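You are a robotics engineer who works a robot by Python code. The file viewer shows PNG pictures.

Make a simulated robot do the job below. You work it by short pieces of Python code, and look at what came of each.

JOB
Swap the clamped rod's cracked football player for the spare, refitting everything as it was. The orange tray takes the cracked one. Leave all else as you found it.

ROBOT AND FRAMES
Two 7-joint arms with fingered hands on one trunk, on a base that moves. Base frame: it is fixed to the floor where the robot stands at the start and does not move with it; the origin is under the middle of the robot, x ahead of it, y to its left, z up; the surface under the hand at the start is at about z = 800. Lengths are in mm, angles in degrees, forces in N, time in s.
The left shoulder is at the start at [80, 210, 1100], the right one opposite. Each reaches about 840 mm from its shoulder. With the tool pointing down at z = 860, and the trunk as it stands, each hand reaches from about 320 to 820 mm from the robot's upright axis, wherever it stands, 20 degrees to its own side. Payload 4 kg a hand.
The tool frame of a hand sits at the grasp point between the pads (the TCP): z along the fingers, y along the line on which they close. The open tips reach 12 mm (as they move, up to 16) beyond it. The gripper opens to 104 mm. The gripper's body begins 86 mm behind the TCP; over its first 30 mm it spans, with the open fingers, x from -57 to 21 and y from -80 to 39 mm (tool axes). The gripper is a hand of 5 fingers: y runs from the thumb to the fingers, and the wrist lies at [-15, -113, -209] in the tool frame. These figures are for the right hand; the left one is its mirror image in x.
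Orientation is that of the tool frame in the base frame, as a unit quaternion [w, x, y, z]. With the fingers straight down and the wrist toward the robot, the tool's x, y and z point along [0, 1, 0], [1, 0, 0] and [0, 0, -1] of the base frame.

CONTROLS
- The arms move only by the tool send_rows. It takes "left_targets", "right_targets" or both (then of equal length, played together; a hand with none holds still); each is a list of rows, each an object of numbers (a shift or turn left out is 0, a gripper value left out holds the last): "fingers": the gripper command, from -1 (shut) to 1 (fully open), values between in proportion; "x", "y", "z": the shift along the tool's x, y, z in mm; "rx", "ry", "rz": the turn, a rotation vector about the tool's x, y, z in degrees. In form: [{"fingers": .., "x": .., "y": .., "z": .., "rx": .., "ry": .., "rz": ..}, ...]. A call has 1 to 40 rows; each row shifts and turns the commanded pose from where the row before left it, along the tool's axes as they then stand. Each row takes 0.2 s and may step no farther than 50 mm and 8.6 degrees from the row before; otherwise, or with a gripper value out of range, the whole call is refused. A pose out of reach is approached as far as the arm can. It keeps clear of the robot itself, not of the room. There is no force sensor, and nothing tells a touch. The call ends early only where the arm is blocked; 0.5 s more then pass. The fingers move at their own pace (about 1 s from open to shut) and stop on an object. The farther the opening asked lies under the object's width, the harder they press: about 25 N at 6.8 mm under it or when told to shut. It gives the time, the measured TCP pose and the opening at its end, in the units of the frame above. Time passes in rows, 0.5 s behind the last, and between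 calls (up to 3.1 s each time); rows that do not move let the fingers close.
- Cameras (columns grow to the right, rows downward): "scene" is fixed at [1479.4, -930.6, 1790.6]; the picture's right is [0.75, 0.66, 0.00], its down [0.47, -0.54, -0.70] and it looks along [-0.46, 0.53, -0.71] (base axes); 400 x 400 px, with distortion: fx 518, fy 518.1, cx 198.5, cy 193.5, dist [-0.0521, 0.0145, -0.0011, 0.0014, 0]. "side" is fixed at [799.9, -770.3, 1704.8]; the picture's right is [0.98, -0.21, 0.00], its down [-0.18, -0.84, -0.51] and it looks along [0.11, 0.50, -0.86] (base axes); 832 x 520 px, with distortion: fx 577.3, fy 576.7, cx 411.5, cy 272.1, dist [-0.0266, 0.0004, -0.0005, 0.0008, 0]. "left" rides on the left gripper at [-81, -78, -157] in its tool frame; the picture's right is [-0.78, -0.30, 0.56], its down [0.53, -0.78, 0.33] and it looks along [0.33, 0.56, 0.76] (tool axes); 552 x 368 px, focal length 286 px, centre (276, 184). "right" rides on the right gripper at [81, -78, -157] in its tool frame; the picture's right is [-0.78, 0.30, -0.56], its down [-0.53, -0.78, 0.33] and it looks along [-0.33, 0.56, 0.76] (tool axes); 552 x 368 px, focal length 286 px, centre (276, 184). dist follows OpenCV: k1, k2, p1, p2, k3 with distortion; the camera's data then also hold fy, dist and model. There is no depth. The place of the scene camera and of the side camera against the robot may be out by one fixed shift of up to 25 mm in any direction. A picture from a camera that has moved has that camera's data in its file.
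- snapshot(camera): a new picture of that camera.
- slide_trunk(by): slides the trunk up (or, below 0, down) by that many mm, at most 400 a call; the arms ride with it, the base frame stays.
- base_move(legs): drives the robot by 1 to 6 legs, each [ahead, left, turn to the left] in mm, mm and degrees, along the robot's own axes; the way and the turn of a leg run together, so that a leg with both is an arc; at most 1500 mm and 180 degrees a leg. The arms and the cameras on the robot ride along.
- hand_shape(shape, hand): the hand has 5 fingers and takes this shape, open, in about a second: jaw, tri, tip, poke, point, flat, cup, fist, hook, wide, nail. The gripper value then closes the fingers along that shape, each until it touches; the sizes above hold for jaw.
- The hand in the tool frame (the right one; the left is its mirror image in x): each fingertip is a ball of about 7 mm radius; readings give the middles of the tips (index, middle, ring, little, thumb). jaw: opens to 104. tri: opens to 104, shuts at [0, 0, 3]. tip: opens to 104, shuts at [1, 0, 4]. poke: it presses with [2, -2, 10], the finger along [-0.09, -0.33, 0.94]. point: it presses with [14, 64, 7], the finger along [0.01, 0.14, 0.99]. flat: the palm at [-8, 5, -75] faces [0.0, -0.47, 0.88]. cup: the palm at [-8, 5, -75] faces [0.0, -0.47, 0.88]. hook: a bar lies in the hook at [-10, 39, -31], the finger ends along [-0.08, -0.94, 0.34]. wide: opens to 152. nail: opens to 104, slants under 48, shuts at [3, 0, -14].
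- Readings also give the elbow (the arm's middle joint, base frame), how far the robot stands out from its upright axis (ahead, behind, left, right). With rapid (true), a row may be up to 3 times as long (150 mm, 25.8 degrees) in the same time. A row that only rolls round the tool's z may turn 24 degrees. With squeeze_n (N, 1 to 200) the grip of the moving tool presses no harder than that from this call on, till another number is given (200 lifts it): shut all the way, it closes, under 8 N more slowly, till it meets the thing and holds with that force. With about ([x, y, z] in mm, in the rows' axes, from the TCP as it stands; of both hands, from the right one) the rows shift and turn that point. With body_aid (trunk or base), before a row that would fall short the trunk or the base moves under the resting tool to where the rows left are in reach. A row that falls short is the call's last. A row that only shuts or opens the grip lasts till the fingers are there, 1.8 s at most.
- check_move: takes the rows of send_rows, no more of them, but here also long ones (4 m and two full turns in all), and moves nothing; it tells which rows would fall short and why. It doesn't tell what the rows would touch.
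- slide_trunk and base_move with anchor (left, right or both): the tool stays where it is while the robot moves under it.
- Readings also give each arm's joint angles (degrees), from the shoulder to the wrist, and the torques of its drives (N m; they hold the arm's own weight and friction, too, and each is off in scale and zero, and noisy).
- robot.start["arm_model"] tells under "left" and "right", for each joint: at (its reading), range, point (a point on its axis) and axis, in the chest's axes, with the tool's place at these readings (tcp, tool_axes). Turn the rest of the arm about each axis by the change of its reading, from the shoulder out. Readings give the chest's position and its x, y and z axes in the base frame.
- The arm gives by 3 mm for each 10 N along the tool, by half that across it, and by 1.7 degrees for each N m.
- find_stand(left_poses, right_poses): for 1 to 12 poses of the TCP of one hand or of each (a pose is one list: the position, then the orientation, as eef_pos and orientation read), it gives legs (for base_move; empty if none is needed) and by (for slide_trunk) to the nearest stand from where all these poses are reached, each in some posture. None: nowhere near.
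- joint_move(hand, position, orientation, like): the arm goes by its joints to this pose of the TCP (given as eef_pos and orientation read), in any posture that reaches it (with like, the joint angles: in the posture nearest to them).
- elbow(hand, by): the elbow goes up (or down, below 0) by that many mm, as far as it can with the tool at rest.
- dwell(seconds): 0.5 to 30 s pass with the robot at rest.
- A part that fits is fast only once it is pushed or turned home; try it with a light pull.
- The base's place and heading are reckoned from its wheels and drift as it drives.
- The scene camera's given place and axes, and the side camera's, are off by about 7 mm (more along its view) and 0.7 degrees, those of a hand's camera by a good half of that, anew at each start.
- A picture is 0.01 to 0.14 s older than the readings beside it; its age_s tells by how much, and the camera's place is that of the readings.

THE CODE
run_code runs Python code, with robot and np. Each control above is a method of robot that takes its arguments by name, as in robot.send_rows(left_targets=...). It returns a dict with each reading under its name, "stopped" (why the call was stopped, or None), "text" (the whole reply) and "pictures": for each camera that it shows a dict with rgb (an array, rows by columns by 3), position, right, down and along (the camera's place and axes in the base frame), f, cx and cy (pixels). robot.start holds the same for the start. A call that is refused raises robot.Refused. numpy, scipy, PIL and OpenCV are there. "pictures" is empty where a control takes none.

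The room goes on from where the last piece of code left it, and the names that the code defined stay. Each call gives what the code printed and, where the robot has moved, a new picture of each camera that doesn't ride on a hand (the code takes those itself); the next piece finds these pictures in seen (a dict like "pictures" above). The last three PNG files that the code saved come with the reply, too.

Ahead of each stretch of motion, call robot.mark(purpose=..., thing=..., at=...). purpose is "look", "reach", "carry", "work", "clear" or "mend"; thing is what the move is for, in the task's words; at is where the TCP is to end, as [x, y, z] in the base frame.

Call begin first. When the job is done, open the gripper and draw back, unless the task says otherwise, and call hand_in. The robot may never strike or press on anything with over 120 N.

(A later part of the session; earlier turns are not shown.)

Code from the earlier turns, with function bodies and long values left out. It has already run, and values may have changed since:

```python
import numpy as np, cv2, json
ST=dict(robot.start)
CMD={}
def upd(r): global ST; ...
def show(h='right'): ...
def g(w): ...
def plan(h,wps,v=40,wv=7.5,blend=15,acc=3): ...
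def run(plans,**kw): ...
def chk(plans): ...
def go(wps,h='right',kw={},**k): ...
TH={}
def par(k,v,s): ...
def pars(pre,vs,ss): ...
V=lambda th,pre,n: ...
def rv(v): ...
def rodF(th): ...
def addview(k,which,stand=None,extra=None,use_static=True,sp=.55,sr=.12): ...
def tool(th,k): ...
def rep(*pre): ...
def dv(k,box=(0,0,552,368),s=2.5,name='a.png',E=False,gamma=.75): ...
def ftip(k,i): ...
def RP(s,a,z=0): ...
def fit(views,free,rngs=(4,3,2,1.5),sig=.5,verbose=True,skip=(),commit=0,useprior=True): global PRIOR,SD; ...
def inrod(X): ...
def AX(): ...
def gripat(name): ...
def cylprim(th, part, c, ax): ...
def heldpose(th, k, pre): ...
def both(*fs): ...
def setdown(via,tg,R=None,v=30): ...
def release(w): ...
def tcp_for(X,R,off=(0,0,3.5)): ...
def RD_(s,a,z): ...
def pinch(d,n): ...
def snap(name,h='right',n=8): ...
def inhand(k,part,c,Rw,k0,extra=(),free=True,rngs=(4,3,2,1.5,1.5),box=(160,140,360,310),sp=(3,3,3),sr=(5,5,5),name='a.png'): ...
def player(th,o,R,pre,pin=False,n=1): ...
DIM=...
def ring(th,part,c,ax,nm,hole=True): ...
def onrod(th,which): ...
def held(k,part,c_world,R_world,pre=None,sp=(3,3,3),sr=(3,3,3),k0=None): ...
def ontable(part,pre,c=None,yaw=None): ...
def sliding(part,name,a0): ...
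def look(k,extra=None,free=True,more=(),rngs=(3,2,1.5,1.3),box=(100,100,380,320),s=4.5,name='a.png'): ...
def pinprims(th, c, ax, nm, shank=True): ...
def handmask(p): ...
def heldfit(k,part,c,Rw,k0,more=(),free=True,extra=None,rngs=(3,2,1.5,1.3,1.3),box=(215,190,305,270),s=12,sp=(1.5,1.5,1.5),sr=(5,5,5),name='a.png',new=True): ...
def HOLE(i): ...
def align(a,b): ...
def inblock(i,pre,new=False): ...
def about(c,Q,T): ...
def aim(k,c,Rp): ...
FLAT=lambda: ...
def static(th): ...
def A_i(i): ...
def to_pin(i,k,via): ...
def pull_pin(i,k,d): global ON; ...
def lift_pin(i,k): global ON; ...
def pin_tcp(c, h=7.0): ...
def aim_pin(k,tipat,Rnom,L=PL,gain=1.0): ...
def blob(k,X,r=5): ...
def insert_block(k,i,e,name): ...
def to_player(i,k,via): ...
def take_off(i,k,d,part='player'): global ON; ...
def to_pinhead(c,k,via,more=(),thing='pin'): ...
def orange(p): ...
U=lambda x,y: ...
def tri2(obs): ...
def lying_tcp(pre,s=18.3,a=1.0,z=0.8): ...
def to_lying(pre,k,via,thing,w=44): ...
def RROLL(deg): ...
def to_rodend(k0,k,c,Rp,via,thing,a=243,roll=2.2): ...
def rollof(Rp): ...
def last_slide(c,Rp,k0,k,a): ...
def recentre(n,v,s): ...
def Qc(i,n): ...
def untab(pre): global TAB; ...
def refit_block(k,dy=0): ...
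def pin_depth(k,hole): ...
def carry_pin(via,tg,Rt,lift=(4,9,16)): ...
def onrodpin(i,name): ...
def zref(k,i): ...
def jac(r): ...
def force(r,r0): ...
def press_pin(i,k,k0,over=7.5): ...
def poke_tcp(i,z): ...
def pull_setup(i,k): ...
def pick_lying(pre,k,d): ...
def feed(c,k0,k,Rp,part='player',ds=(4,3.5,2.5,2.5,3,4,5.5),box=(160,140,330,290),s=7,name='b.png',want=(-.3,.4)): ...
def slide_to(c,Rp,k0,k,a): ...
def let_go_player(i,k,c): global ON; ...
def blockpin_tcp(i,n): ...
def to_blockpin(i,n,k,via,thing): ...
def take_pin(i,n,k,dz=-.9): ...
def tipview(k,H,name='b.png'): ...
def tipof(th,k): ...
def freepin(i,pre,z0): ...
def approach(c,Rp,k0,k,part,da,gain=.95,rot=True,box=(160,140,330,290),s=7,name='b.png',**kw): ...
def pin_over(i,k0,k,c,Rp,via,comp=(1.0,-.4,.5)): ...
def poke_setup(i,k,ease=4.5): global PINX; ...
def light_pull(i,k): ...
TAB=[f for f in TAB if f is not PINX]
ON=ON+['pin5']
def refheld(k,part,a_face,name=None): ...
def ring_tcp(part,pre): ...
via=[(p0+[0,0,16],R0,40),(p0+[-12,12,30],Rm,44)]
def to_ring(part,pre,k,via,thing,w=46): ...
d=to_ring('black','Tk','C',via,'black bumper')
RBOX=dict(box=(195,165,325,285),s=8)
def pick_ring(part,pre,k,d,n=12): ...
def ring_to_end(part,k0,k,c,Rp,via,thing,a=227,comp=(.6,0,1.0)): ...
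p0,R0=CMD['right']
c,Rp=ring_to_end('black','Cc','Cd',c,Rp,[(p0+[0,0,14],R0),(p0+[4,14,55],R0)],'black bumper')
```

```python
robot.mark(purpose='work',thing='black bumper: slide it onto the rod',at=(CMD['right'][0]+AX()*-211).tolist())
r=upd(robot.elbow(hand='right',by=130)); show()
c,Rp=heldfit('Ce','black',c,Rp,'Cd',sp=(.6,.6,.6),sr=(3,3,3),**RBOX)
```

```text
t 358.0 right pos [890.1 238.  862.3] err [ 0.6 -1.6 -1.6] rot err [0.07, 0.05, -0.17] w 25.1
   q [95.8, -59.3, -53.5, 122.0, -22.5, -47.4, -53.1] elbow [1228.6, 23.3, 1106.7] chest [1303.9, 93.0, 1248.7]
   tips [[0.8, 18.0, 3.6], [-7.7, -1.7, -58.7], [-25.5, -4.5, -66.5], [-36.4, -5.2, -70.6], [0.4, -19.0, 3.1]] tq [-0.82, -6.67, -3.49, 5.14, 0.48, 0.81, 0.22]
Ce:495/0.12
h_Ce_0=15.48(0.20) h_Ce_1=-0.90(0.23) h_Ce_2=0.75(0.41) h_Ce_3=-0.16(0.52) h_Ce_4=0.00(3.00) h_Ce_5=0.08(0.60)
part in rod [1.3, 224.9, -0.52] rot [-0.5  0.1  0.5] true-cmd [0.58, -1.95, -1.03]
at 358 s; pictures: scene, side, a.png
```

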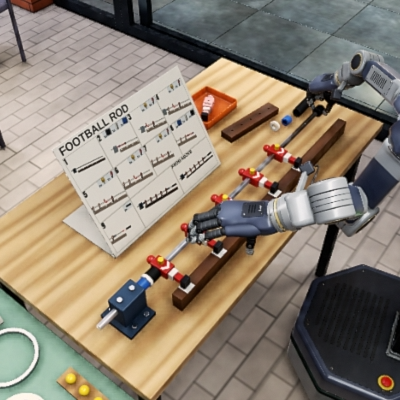

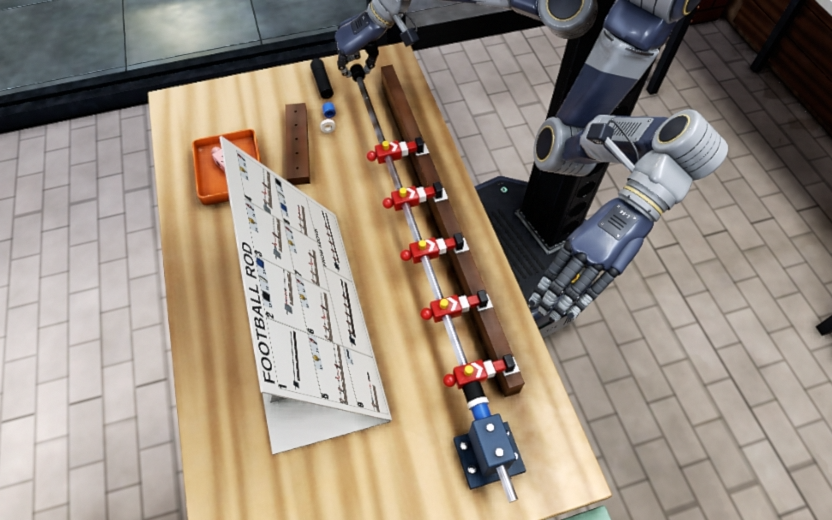

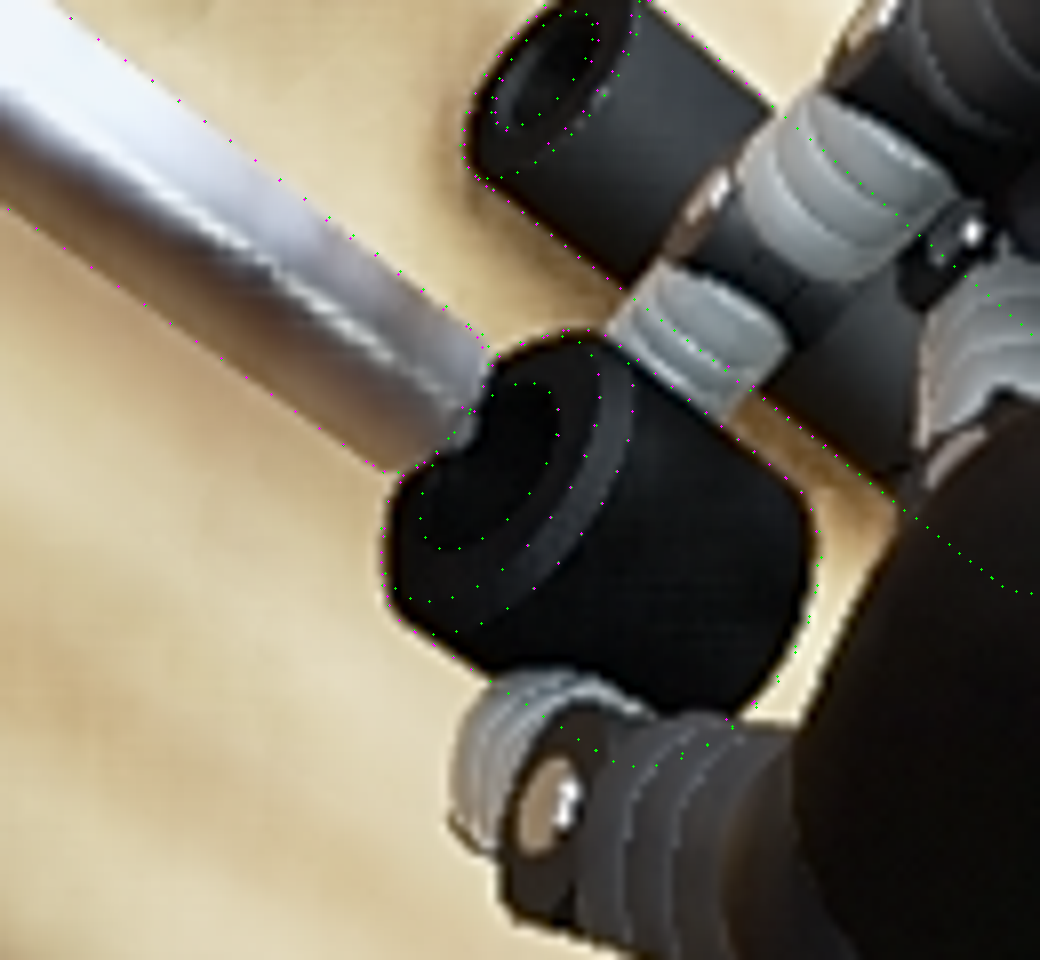

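```python
robot.mark(purpose='mend',thing='elbow: back down, clear of the chest',at=CMD['right'][0].tolist())
r=upd(robot.elbow(hand='right',by=-170)); print(r['text'][:300]); show()
c,Rp=heldfit('Cf','black',c,Rp,'Ce',sp=(.6,.6,.6),sr=(3,3,3),**RBOX)
p0,R0=CMD['right']; chk({'right':plan('right',[(p0+AX()*-210,R0)],v=24)})
```

```text
t: 360.0
left_eef_pos: [1044.6, -443.3, 1021.7]
left_orientation: [0.15, 0.846, -0.504, -0.087]
left_gripper_width: 103.5
left_shape: jaw
left_fingertips: [[-5.9, 58.0, 3.3], [11.5, 59.8, 4.5], [28.0, 59.7, -0.4], [43.0, 56.7, -18.7], [0.0, -59.3, 1.8]]
left_joint angles: [16.7, 21.1, 51.1, 120.8, 2
t 360.0 right pos [890.4 238.5 862.2] err [ 0.9 -1.1 -1.7] rot err [-0.01, 0.13, -0.16] w 23.9
   q [35.2, -18.9, -33.1, 121.9, -23.3, -69.3, 3.2] elbow [1285.3, 248.3, 971.0] chest [1304.7, 94.5, 1249.5]
   tips [[-0.3, 19.0, 4.4], [-7.7, -1.7, -58.7], [-25.5, -4.5, -66.5], [-36.4, -5.2, -70.6], [2.1, -19.9, 2.3]] tq [-0.08, 1.05, -1.36, 6.46, -0.19, 0.77, 0.27]
Cf:501/0.12
h_Cf_0=15.81(0.20) h_Cf_1=0.39(0.23) h_Cf_2=0.58(0.41) h_Cf_3=-0.47(0.53) h_Cf_4=-0.00(3.00) h_Cf_5=-3.81(0.59)
part in rod [0.27, 225.11, -0.48] rot [-1.   0.2 -3.2] true-cmd [0.82, -1.39, -1.13]
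check: every row is in reach
right fingertips at the last pose, as now bent (base frame): [[876.0, 30.0, 858.0], [897.0, 27.0, 922.0], [900.0, 42.0, 931.0], [900.0, 53.0, 939.0], [915.0, 29.0, 859.0]]
at 360 s; pictures: scene, side, a.png
```

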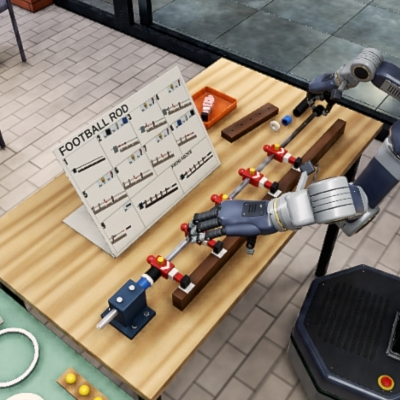

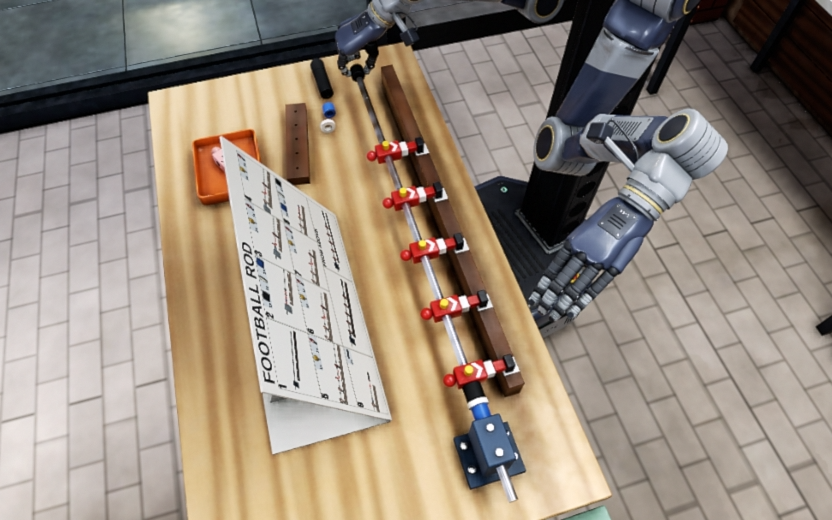

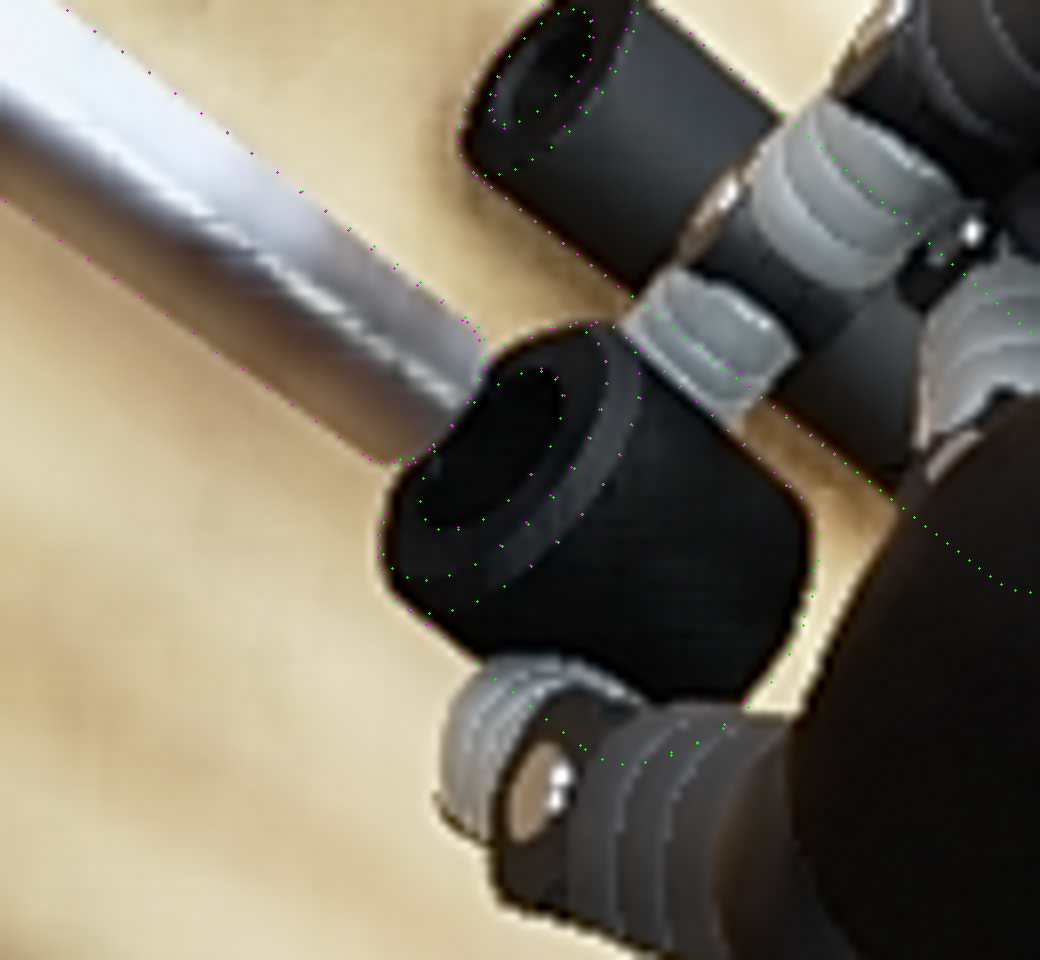

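```python
def feed_ring(part,c,Rp,k0,k,ds=(3,3,2.5,2.5,3,4,5),gain=.9,name='a.png'):
    e=inrod(c); Rr=rodF(TH)[1]; ax=Rr.T@Rp[:,1]
    Q=Rr@rv(.8*np.degrees(np.cross(ax,[0,1,0])))@Rr.T
    p1,R1=about(c,Q,CMD['right']); p1=p1+RD_(-e[0]*gain,0,-e[2]*gain); r0=ST
    run({'right':[(p1-AX()*x,R1,None) for x in np.cumsum(ds)]}); show(); force(ST,r0)
    c,Rp=heldfit(k,part,c,Rp,k0,sp=(1,1,1),sr=(3,3,3),name=name,**RBOX); print('axis',np.round(np.degrees(Rr.T@Rp[:,1])[[0,2]],1),'wanted a',round(e[1]-sum(ds),1)); return c,Rp
robot.mark(purpose='work',thing='black bumper: slide it onto the rod',at=(CMD['right'][0]+AX()*-211).tolist())
c,Rp=feed_ring('black',c,Rp,'Cf','Cg')
```

```text
t 361.7 right pos [889.4 216.9 863.6] err [ 0.2  0.4 -1. ] rot err [-0.09, -0.07, 0.11] w 23.4
   q [33.5, -17.3, -36.9, 120.8, -25.7, -71.1, 5.5] elbow [1282.4, 257.7, 967.8] chest [1304.8, 94.2, 1249.5]
   tips [[-0.3, 19.0, 4.4], [-7.7, -1.7, -58.7], [-25.5, -4.5, -66.5], [-36.4, -5.2, -70.6], [0.7, -21.0, 3.2]] tq [-0.43, 1.27, -1.17, 6.43, -0.19, 0.95, 0.3]
force on hand (s,a,z) [1.  0.1 0.3]
Cg:492/0.15
h_Cg_0=15.27(0.25) h_Cg_1=-0.54(0.31) h_Cg_2=0.89(0.56) h_Cg_3=1.49(0.55) h_Cg_4=-0.00(3.00) h_Cg_5=2.33(0.71)
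part in rod [0.15, 204.36, 0.24] rot [ 1.2 -0.1  1.8] true-cmd [0.06, 0.28, -0.66]
axis [-1.8  1.2] wanted a 202.1
at 362 s; pictures: scene, side, a.png
```

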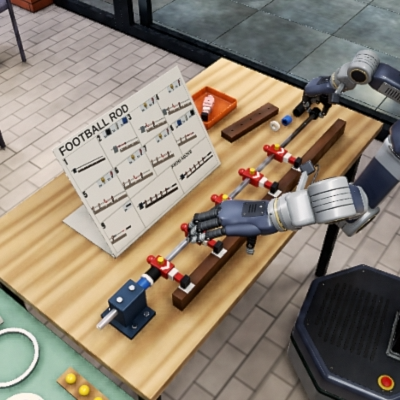

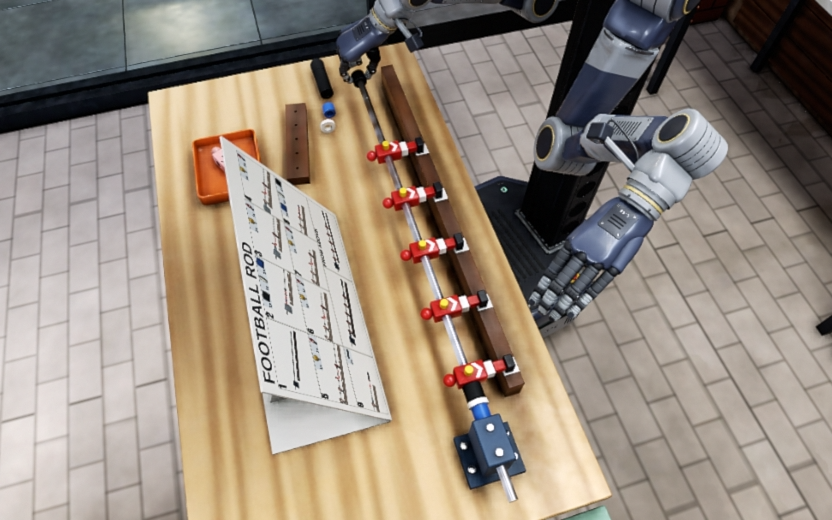

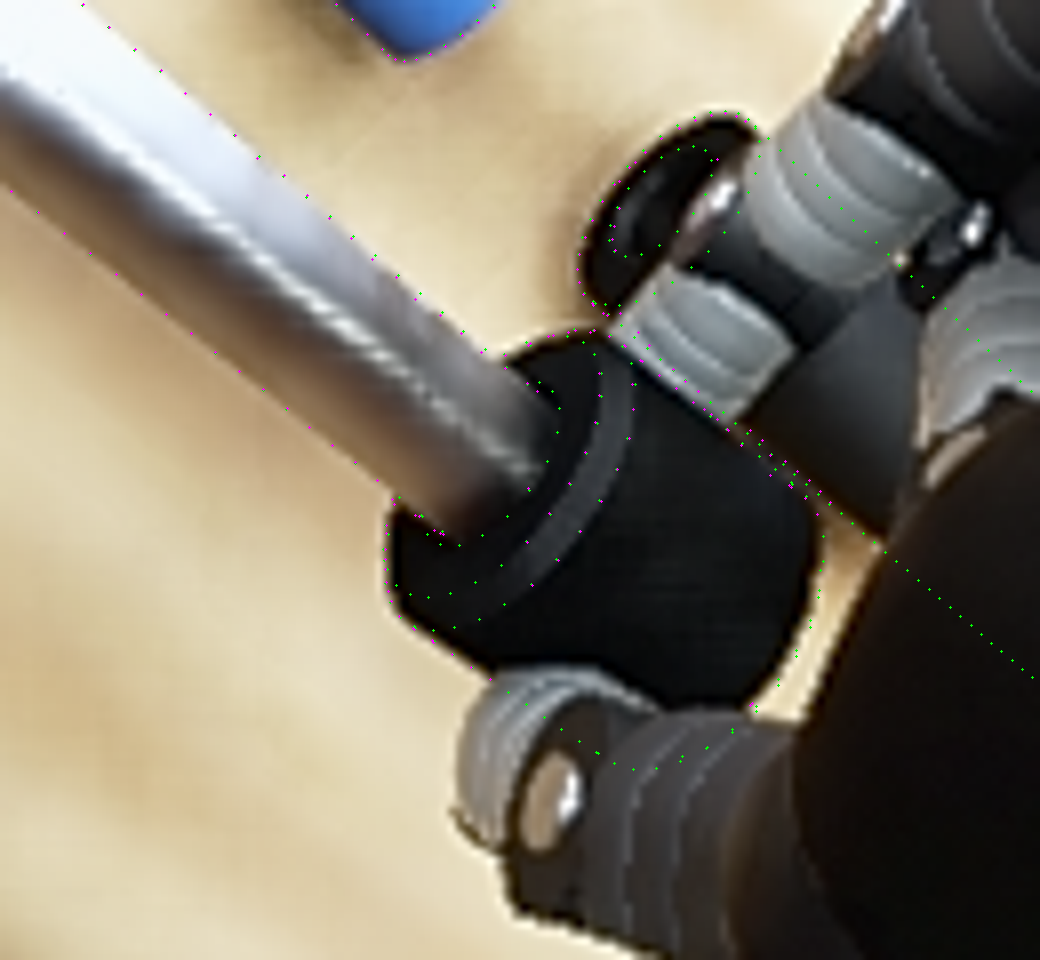

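```python
def slide_ring(part,c,Rp,k0,k,a,over=1.2,name='a.png'):
    e=inrod(c); Rr=rodF(TH)[1]; ax=Rr.T@Rp[:,1]
    Q=Rr@rv(.6*np.degrees(np.cross(ax,[0,1,0])))@Rr.T
    p1,R1=about(c,Q,CMD['right']); p1=p1+RD_(-e[0]*.6,0,-e[2]*.6); t_=p1+AX()*(a-over-e[1])
    pl=plan('right',[(p1-AX()*15,R1),(t_+AX()*5,R1)],v=24)+[(t_+AX()*2.5,R1,None),(t_+AX()*1,R1,None),(t_,R1,None)]
    run({'right':pl}); show()
    return heldfit(k,part,c,Rp,k0,sp=(1.5,1,1),sr=(3,3,3),free=False,name=name,**RBOX)
c,Rp=slide_ring('black',c,Rp,'Cg','Ch',14.0)
```

```text
t 364.5 right pos [895.5  26.1 862.7] err [ 0.6  1.  -1.6] rot err [0.08, 0.15, -0.21] w 23.4
   q [3.5, 21.1, -60.7, 97.2, -20.0, -100.6, 59.0] elbow [1076.9, 277.9, 964.2] chest [1304.8, 94.2, 1249.5]
   tips [[-0.4, 18.0, 4.2], [-7.7, -1.7, -58.7], [-25.5, -4.5, -66.5], [-36.4, -5.2, -70.6], [0.7, -21.0, 3.2]] tq [-1.1, 8.25, 1.38, 5.73, -0.81, 1.11, 0.39]
Ch:450/0.25
h_Ch_0=15.42(0.50) h_Ch_1=-0.83(0.51) h_Ch_2=0.95(0.82) h_Ch_3=0.31(0.97) h_Ch_4=-0.00(3.00) h_Ch_5=-1.13(1.05)
part in rod [-0.18, 13.02, 0.33] rot [ 1.1  0.  -0.7] true-cmd [-0.4, 0.62, -0.27]
at 364 s; pictures: scene, side, a.png
```

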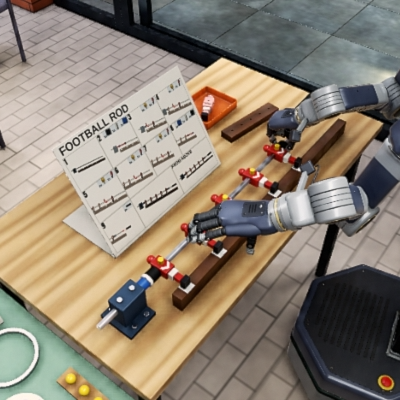

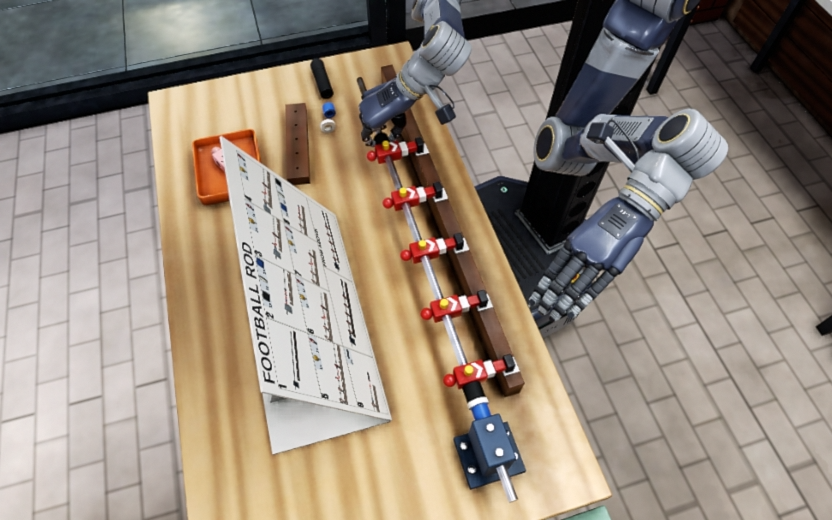

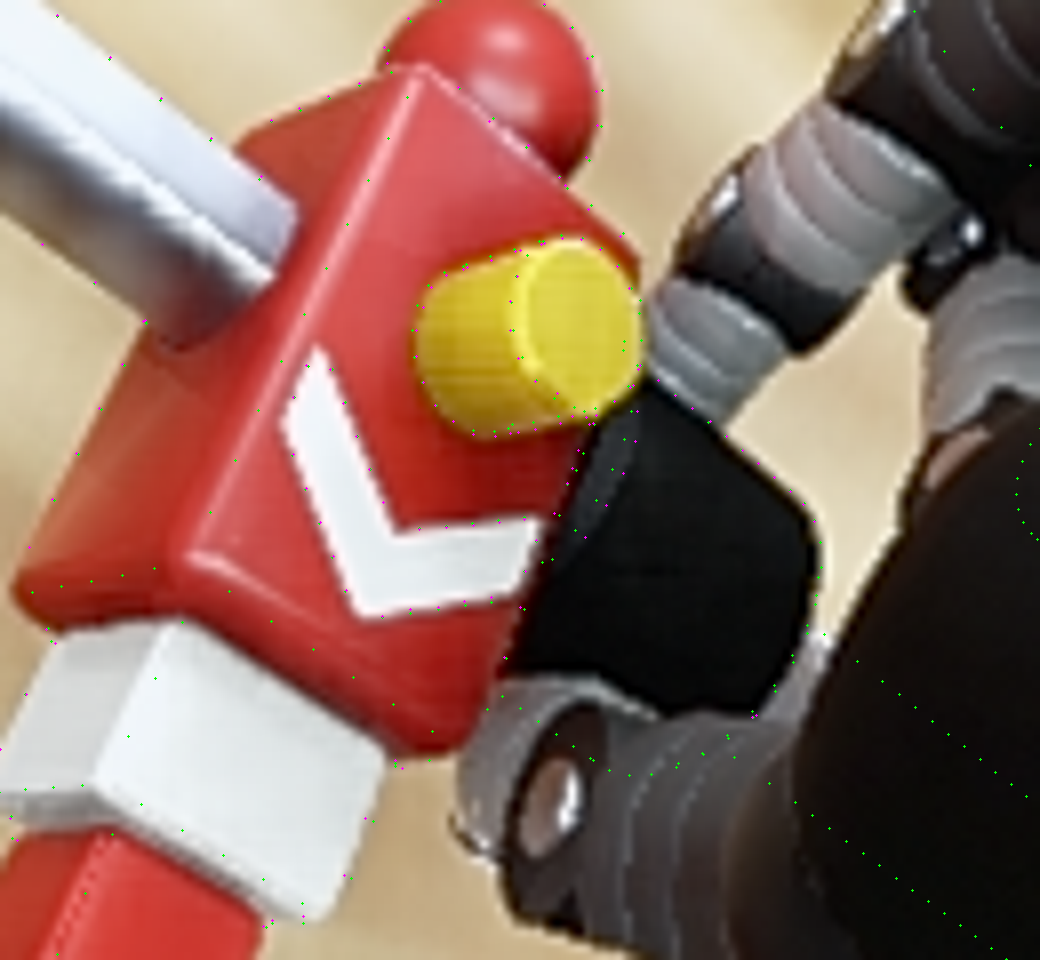

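```python
def let_go_ring(part,a_name,a,k,thing,w=46,elb=0):
    global ON
    robot.mark(purpose='clear',thing=thing,at=(CMD['right'][0]+[0,0,40]).tolist())
    p,R=CMD['right']; w0=2*DIM[part](TH)[1]; run({'right':[(p,R,g(w0-3)),(p,R,g(w0+2)),(p,R,g(w0+9)),(p,R,g(w))]}); show()
    if elb: upd(robot.elbow(hand='right',by=elb)); show()
    ON=ON+[part]; par(a_name,a,2); p=snap(k); p['free']=True; p['tight']=True; addview(k,ON,None,both(*TAB),sp=.7)
    fit([k],['n_%s_*'%k,a_name,'da5'],rngs=(3,2,1.5,1.3),useprior=False); rep(a_name,'da5'); dv(k,(170,140,340,290),6.5,E=True,gamma=.6)
K0,W0,B0_,G0=14.85,43.21,52.18,149.27
let_go_ring('black','k0',14.2,'Ci','black bumper',elb=120)
```

```text
t 366.6 right pos [895.   23.6 861.8] err [ 0.1 -1.5 -2.5] rot err [0.0, 0.07, -0.21] w 45.6
   q [3.5, 21.1, -60.7, 97.1, -19.9, -100.4, 59.1] elbow [1076.9, 277.9, 964.2] chest [1304.2, 92.1, 1250.2]
   tips [[0.5, 30.3, 4.3], [-8.7, -4.1, -47.2], [-24.7, -7.3, -55.6], [-36.3, -9.1, -63.3], [-1.1, -30.9, 2.0]] tq [-0.35, 7.01, 1.15, 5.75, -0.79, 0.23, 0.22]
t 368.5 right pos [895.4  24.1 863.8] err [ 0.5 -1.  -0.5] rot err [0.0, 0.07, -0.21] w 45.9
   q [12.1, 56.8, -101.3, 97.1, 20.2, -100.4, 95.9] elbow [925.7, 298.2, 1089.3] chest [1303.9, 92.1, 1250.3]
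   tips [[0.5, 30.3, 4.3], [-8.7, -4.1, -47.2], [-24.7, -7.3, -55.6], [-35.2, -7.9, -61.6], [-1.1, -30.9, 2.0]] tq [-0.24, 9.46, 3.95, 3.74, -0.75, -0.38, 0.25]
Ci:474/0.29
k0=12.99(0.25) da5=-0.73(0.08)
at 369 s; pictures: scene, side, a.png
```

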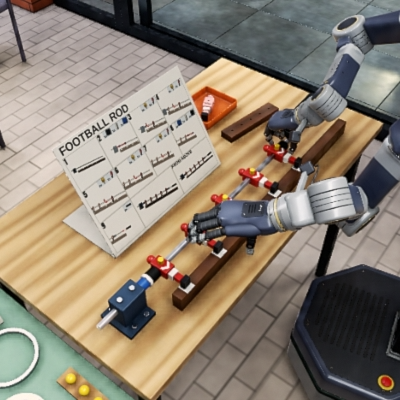

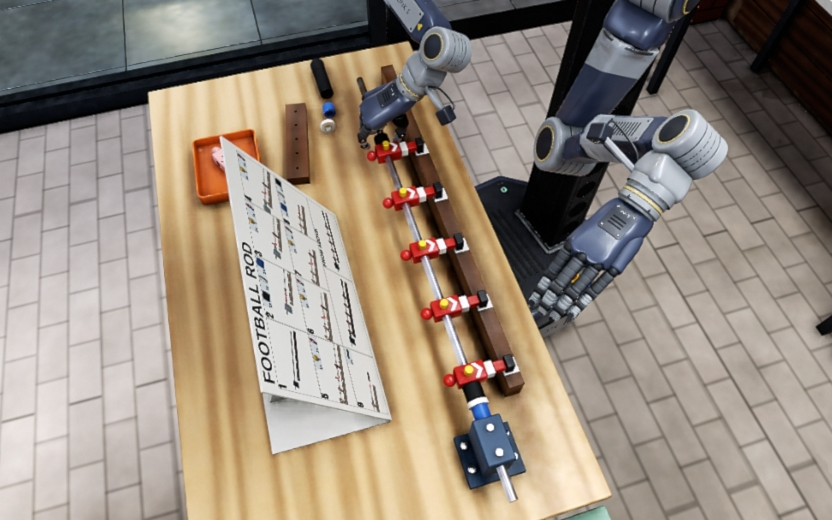

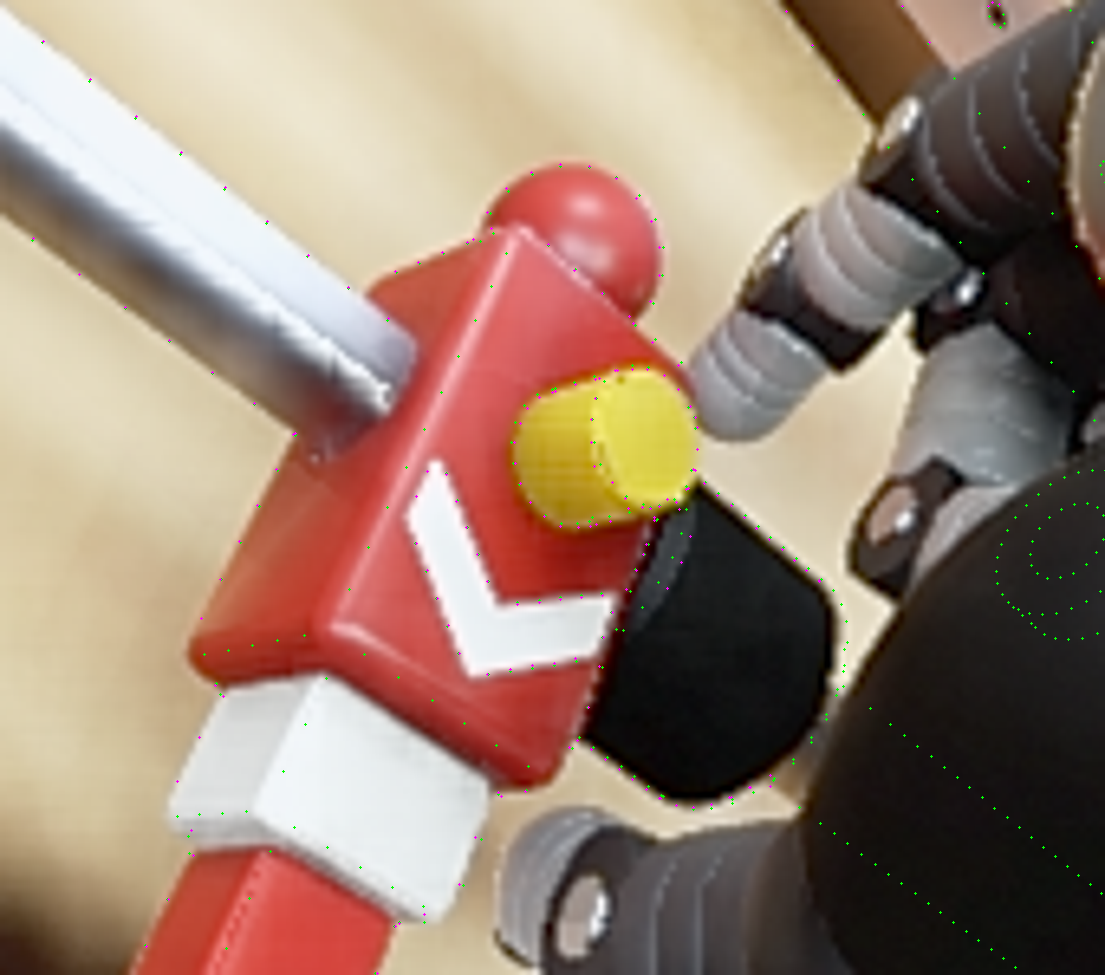

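```python
p0,R0=CMD['right']
d=to_ring('white','Tw','D',[(p0+[0,2,26],R0),(p0+[-16,18,42],R0)],'white washer',w=46); print(d)
```

```text
t 370.5 right pos [801.9 141.9 841.9] err [ 0.3  0.6 -0.8] rot err [-0.02, 0.37, 0.04] w 45.9
   q [39.7, 60.8, -109.8, 97.9, 18.5, -81.7, 84.3] elbow [949.6, 413.3, 1108.4] chest [1303.3, 93.6, 1249.6]
   tips [[0.5, 30.3, 4.3], [-8.7, -4.1, -47.2], [-24.7, -7.3, -55.6], [-35.2, -7.9, -61.6], [-1.1, -30.9, 2.0]] tq [-0.94, 9.63, 3.9, 3.12, -0.85, -0.24, 0.35]
Da:305/0.11
Da pinch in rod [-90.42, 147.83, -20.65] true-cmd [0.27, 0.98, -0.08] [0.04, 0.22, 0.08]
Tw0=802.36(0.13) Tw1=137.69(0.13) Tw2=0.96(0.44) Tw3=-0.34(0.19)
[ -0.2  -0.6 -24. ]
t 371.7 right pos [801.7 141.4 819.6] err [0.3 0.6 0.8] rot err [0.22, 0.25, -0.05] w 45.9
   q [39.2, 59.1, -112.3, 94.4, 16.5, -78.3, 85.6] elbow [951.0, 411.6, 1101.4] chest [1302.6, 94.5, 1249.6]
   tips [[0.5, 30.3, 4.3], [-8.7, -4.1, -47.2], [-24.7, -7.3, -55.6], [-35.2, -7.9, -61.6], [-1.1, -30.9, 2.0]] tq [0.16, 9.51, 3.62, 3.73, -0.84, -0.13, 0.26]
Db:260/0.12
Db pinch in rod [-91.46, 147.31, -44.52] true-cmd [-0.56, 0.96, 0.0] [0.16, 0.19, 0.02]
Tw0=802.46(0.13) Tw1=137.67(0.13) Tw2=1.15(0.44) Tw3=-0.34(0.18)
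[ 0.9 -0.1 -0.1]
at 372 s; pictures: scene, side, b.png, a.png
```

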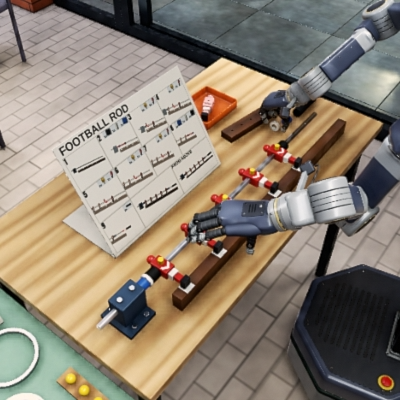

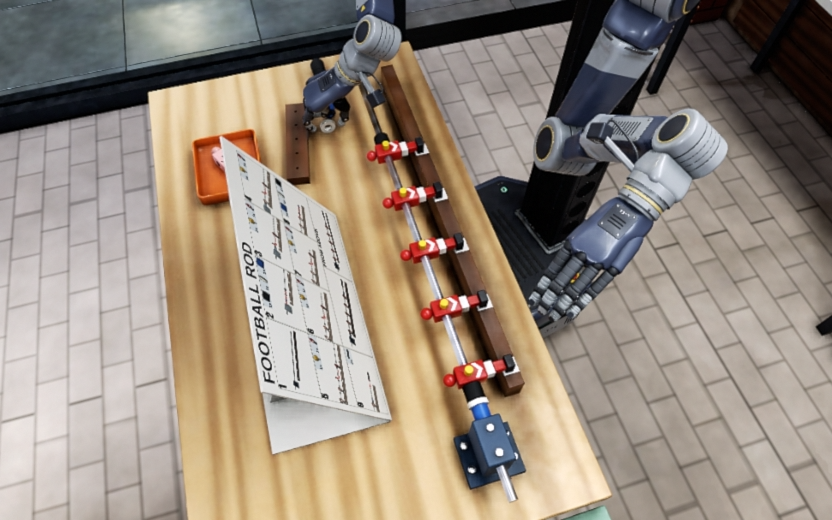

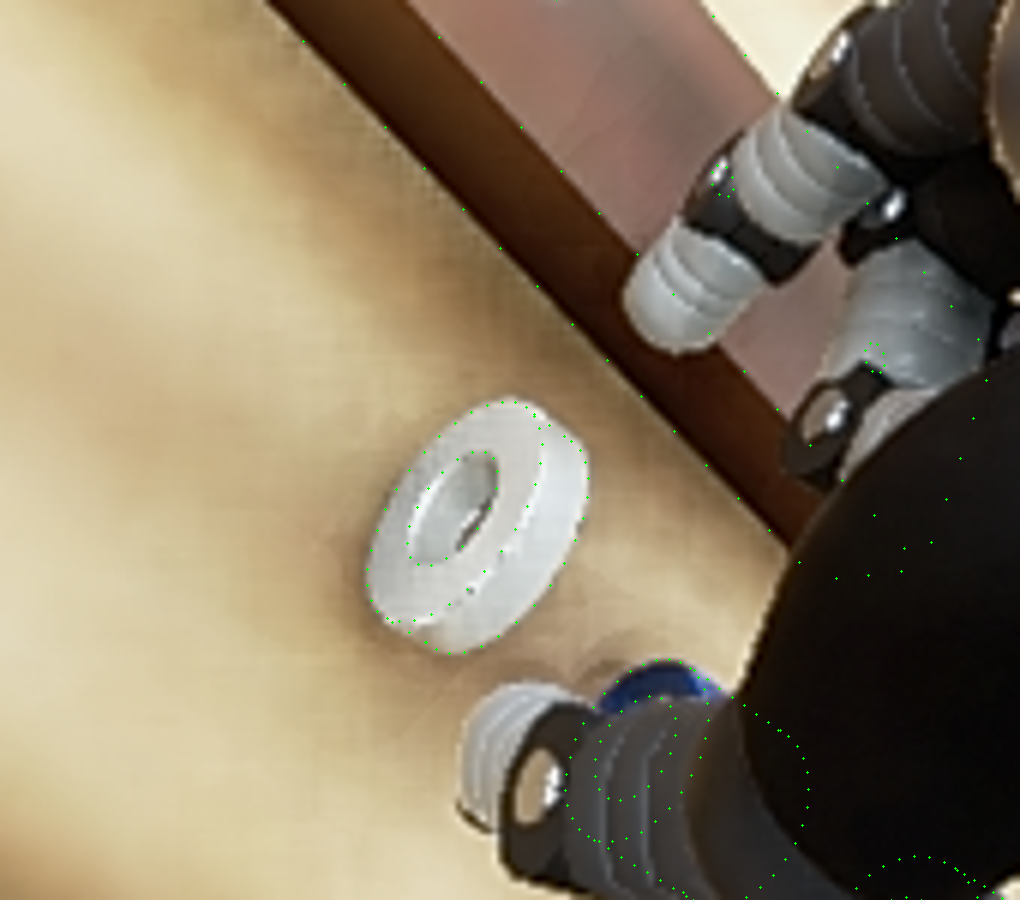

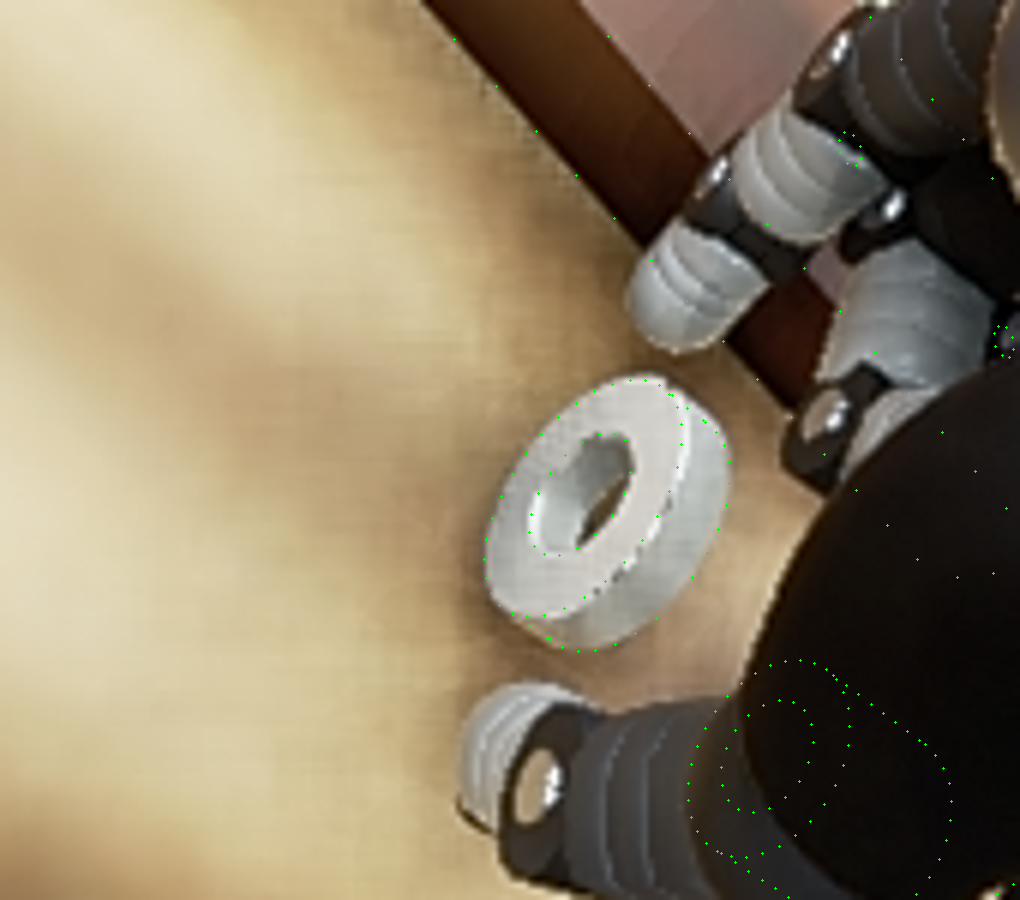

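```python
import inspect
robot.mark(purpose='reach',thing='white washer',at=(CMD['right'][0]+d).tolist())
c,Rp=pick_ring('white','Tw','Dc',d,n=11)
print(c,Rp)
```

```text
t 373.0 right pos [801.7 141.6 819.1] err [-0.6  0.9  0.4] rot err [0.23, 0.25, -0.13] w 30.5
   q [39.2, 59.1, -112.3, 94.4, 16.5, -78.3, 85.6] elbow [952.6, 413.1, 1104.7] chest [1302.7, 94.5, 1249.6]
   tips [[1.2, 21.2, 3.4], [-8.9, -4.1, -50.0], [-24.1, -7.3, -57.0], [-36.8, -7.8, -62.1], [0.1, -20.0, 2.3]] tq [-0.42, 9.85, 3.66, 3.32, -0.82, -0.18, 0.23]
removed 1
Dc:258/0.10
h_Dc_0=4.49(0.23) h_Dc_1=0.89(0.25) h_Dc_2=2.41(0.44) h_Dc_3=-0.79(0.56) h_Dc_4=0.00(2.00) h_Dc_5=0.76(0.61)
part in rod [-92.36, 143.0, -44.79] rot [-0.9  0.   0.3] true-cmd [-1.36, 1.4, -0.47]
[800.  138.  815.1] [[ 1. -0. -0.]
 [ 0.  1.  0.]
 [-0. -0.  1.]]
at 373 s; pictures: scene, side, a.png
```

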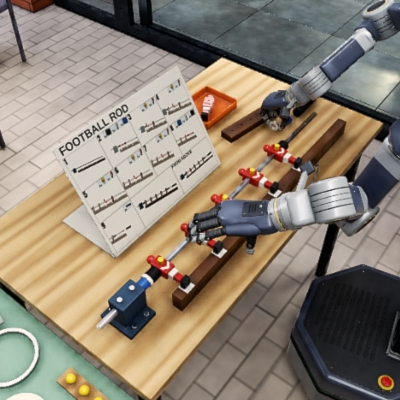

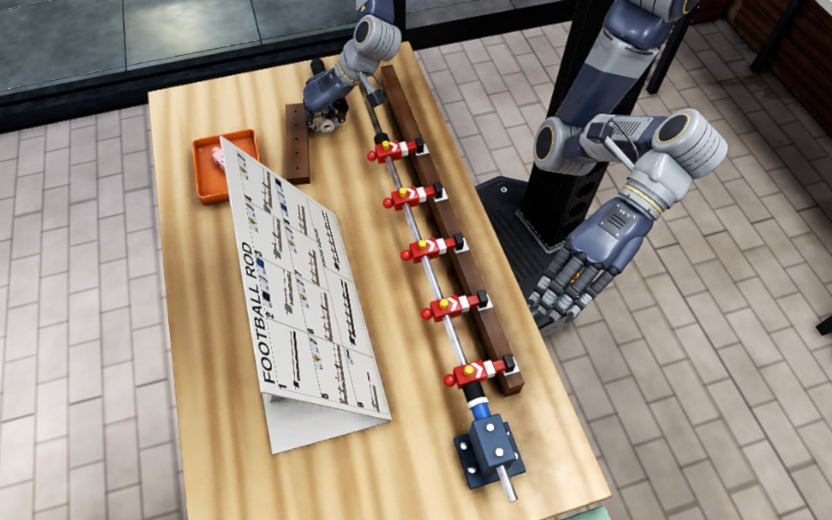

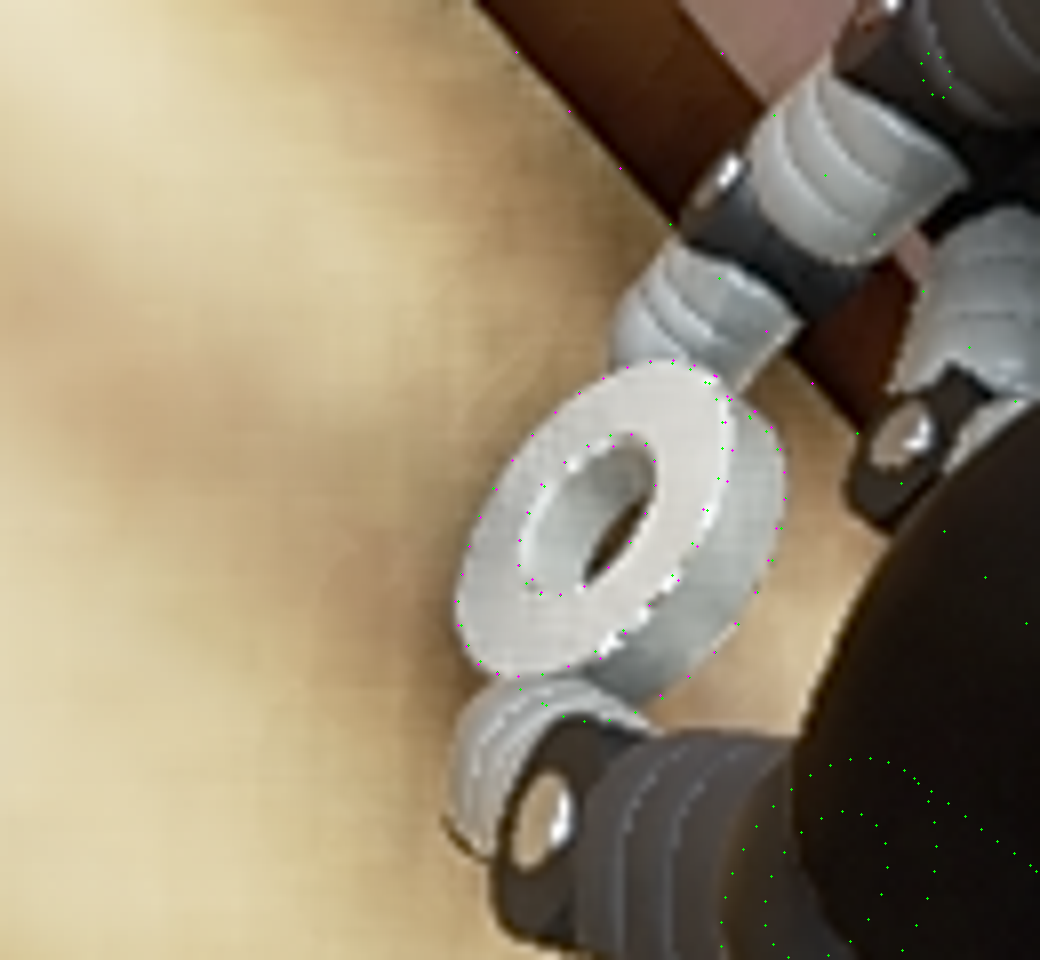

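```python
p0,R0=CMD['right']
c,Rp=ring_to_end('white','Dc','Dd',c,Rp,[(p0+[0,0,14],R0),(p0+[4,14,55],R0)],'white washer')
```

```text
t 375.3 right pos [891.9 227.5 864.8] err [ 0.5 -1.1  0.7] rot err [0.43, -0.02, -0.23] w 29.7
   q [62.4, 64.1, -127.0, 121.4, 9.5, -85.8, 88.3] elbow [1011.5, 499.2, 1131.1] chest [1302.9, 94.8, 1249.2]
   tips [[0.6, 20.1, 3.1], [-9.7, -3.3, -58.5], [-24.5, -4.6, -65.1], [-36.7, -5.6, -69.4], [0.8, -19.9, 1.5]] tq [-0.71, 7.32, 2.91, 4.16, -0.92, -0.33, 0.27]
Dd:436/0.13
h_Dd_0=4.19(0.25) h_Dd_1=1.17(0.26) h_Dd_2=2.01(0.45) h_Dd_3=0.70(0.71) h_Dd_4=-0.00(3.00) h_Dd_5=-0.72(0.67)
part in rod [-0.02, 227.46, 1.31] rot [ 1.  -0.  -0.9] true-cmd [-0.35, 0.22, -0.12]
axis [0.9 1. ]
at 375 s; pictures: scene, side, a.png
```

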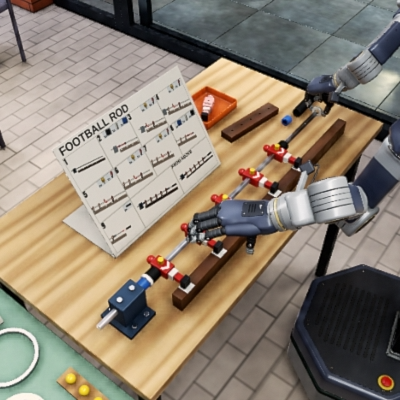

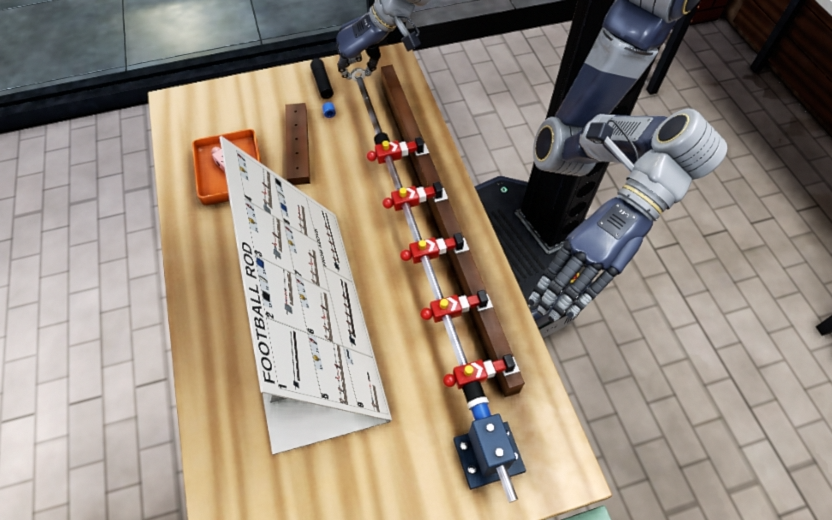

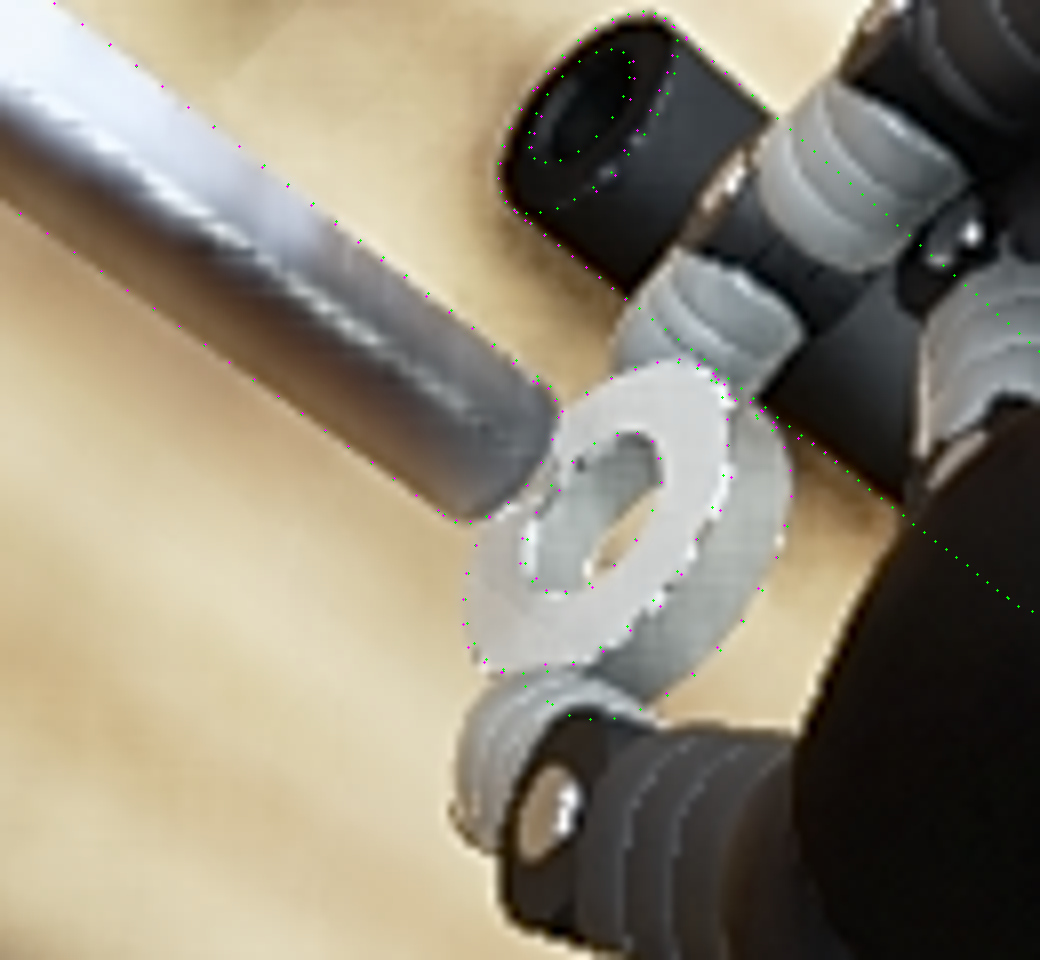

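```python
robot.mark(purpose='work',thing='white washer',at=(CMD['right'][0]-AX()*185).tolist())
c,Rp=feed_ring('white',c,Rp,'Dd','De',ds=(2,2.5,2.5,2,2.5,3,4,4))
```

```text
t 377.2 right pos [892.4 206.5 860.9] err [ 0.4  0.3 -1.9] rot err [-0.03, -0.09, -0.06] w 28.9
   q [58.5, 61.9, -125.4, 120.0, 9.6, -87.0, 89.0] elbow [1001.7, 483.4, 1117.4] chest [1303.8, 94.7, 1251.3]
   tips [[0.6, 20.1, 3.1], [-9.7, -3.3, -58.5], [-24.9, -5.1, -66.3], [-36.7, -5.6, -69.4], [-1.4, -19.9, 1.5]] tq [-0.25, 7.28, 2.96, 3.96, -0.88, -0.23, 0.26]
force on hand (s,a,z) [0.4 0.1 0.9]
De:421/0.12
h_De_0=3.86(0.35) h_De_1=0.86(0.37) h_De_2=1.82(0.65) h_De_3=0.57(0.87) h_De_4=0.00(3.00) h_De_5=1.34(0.76)
part in rod [-0.06, 205.64, -0.31] rot [ 0.3 -0.   1.4] true-cmd [-0.73, 0.62, -0.84]
axis [-1.4  0.3] wanted a 205.0
at 377 s; pictures: scene, side, a.png
```

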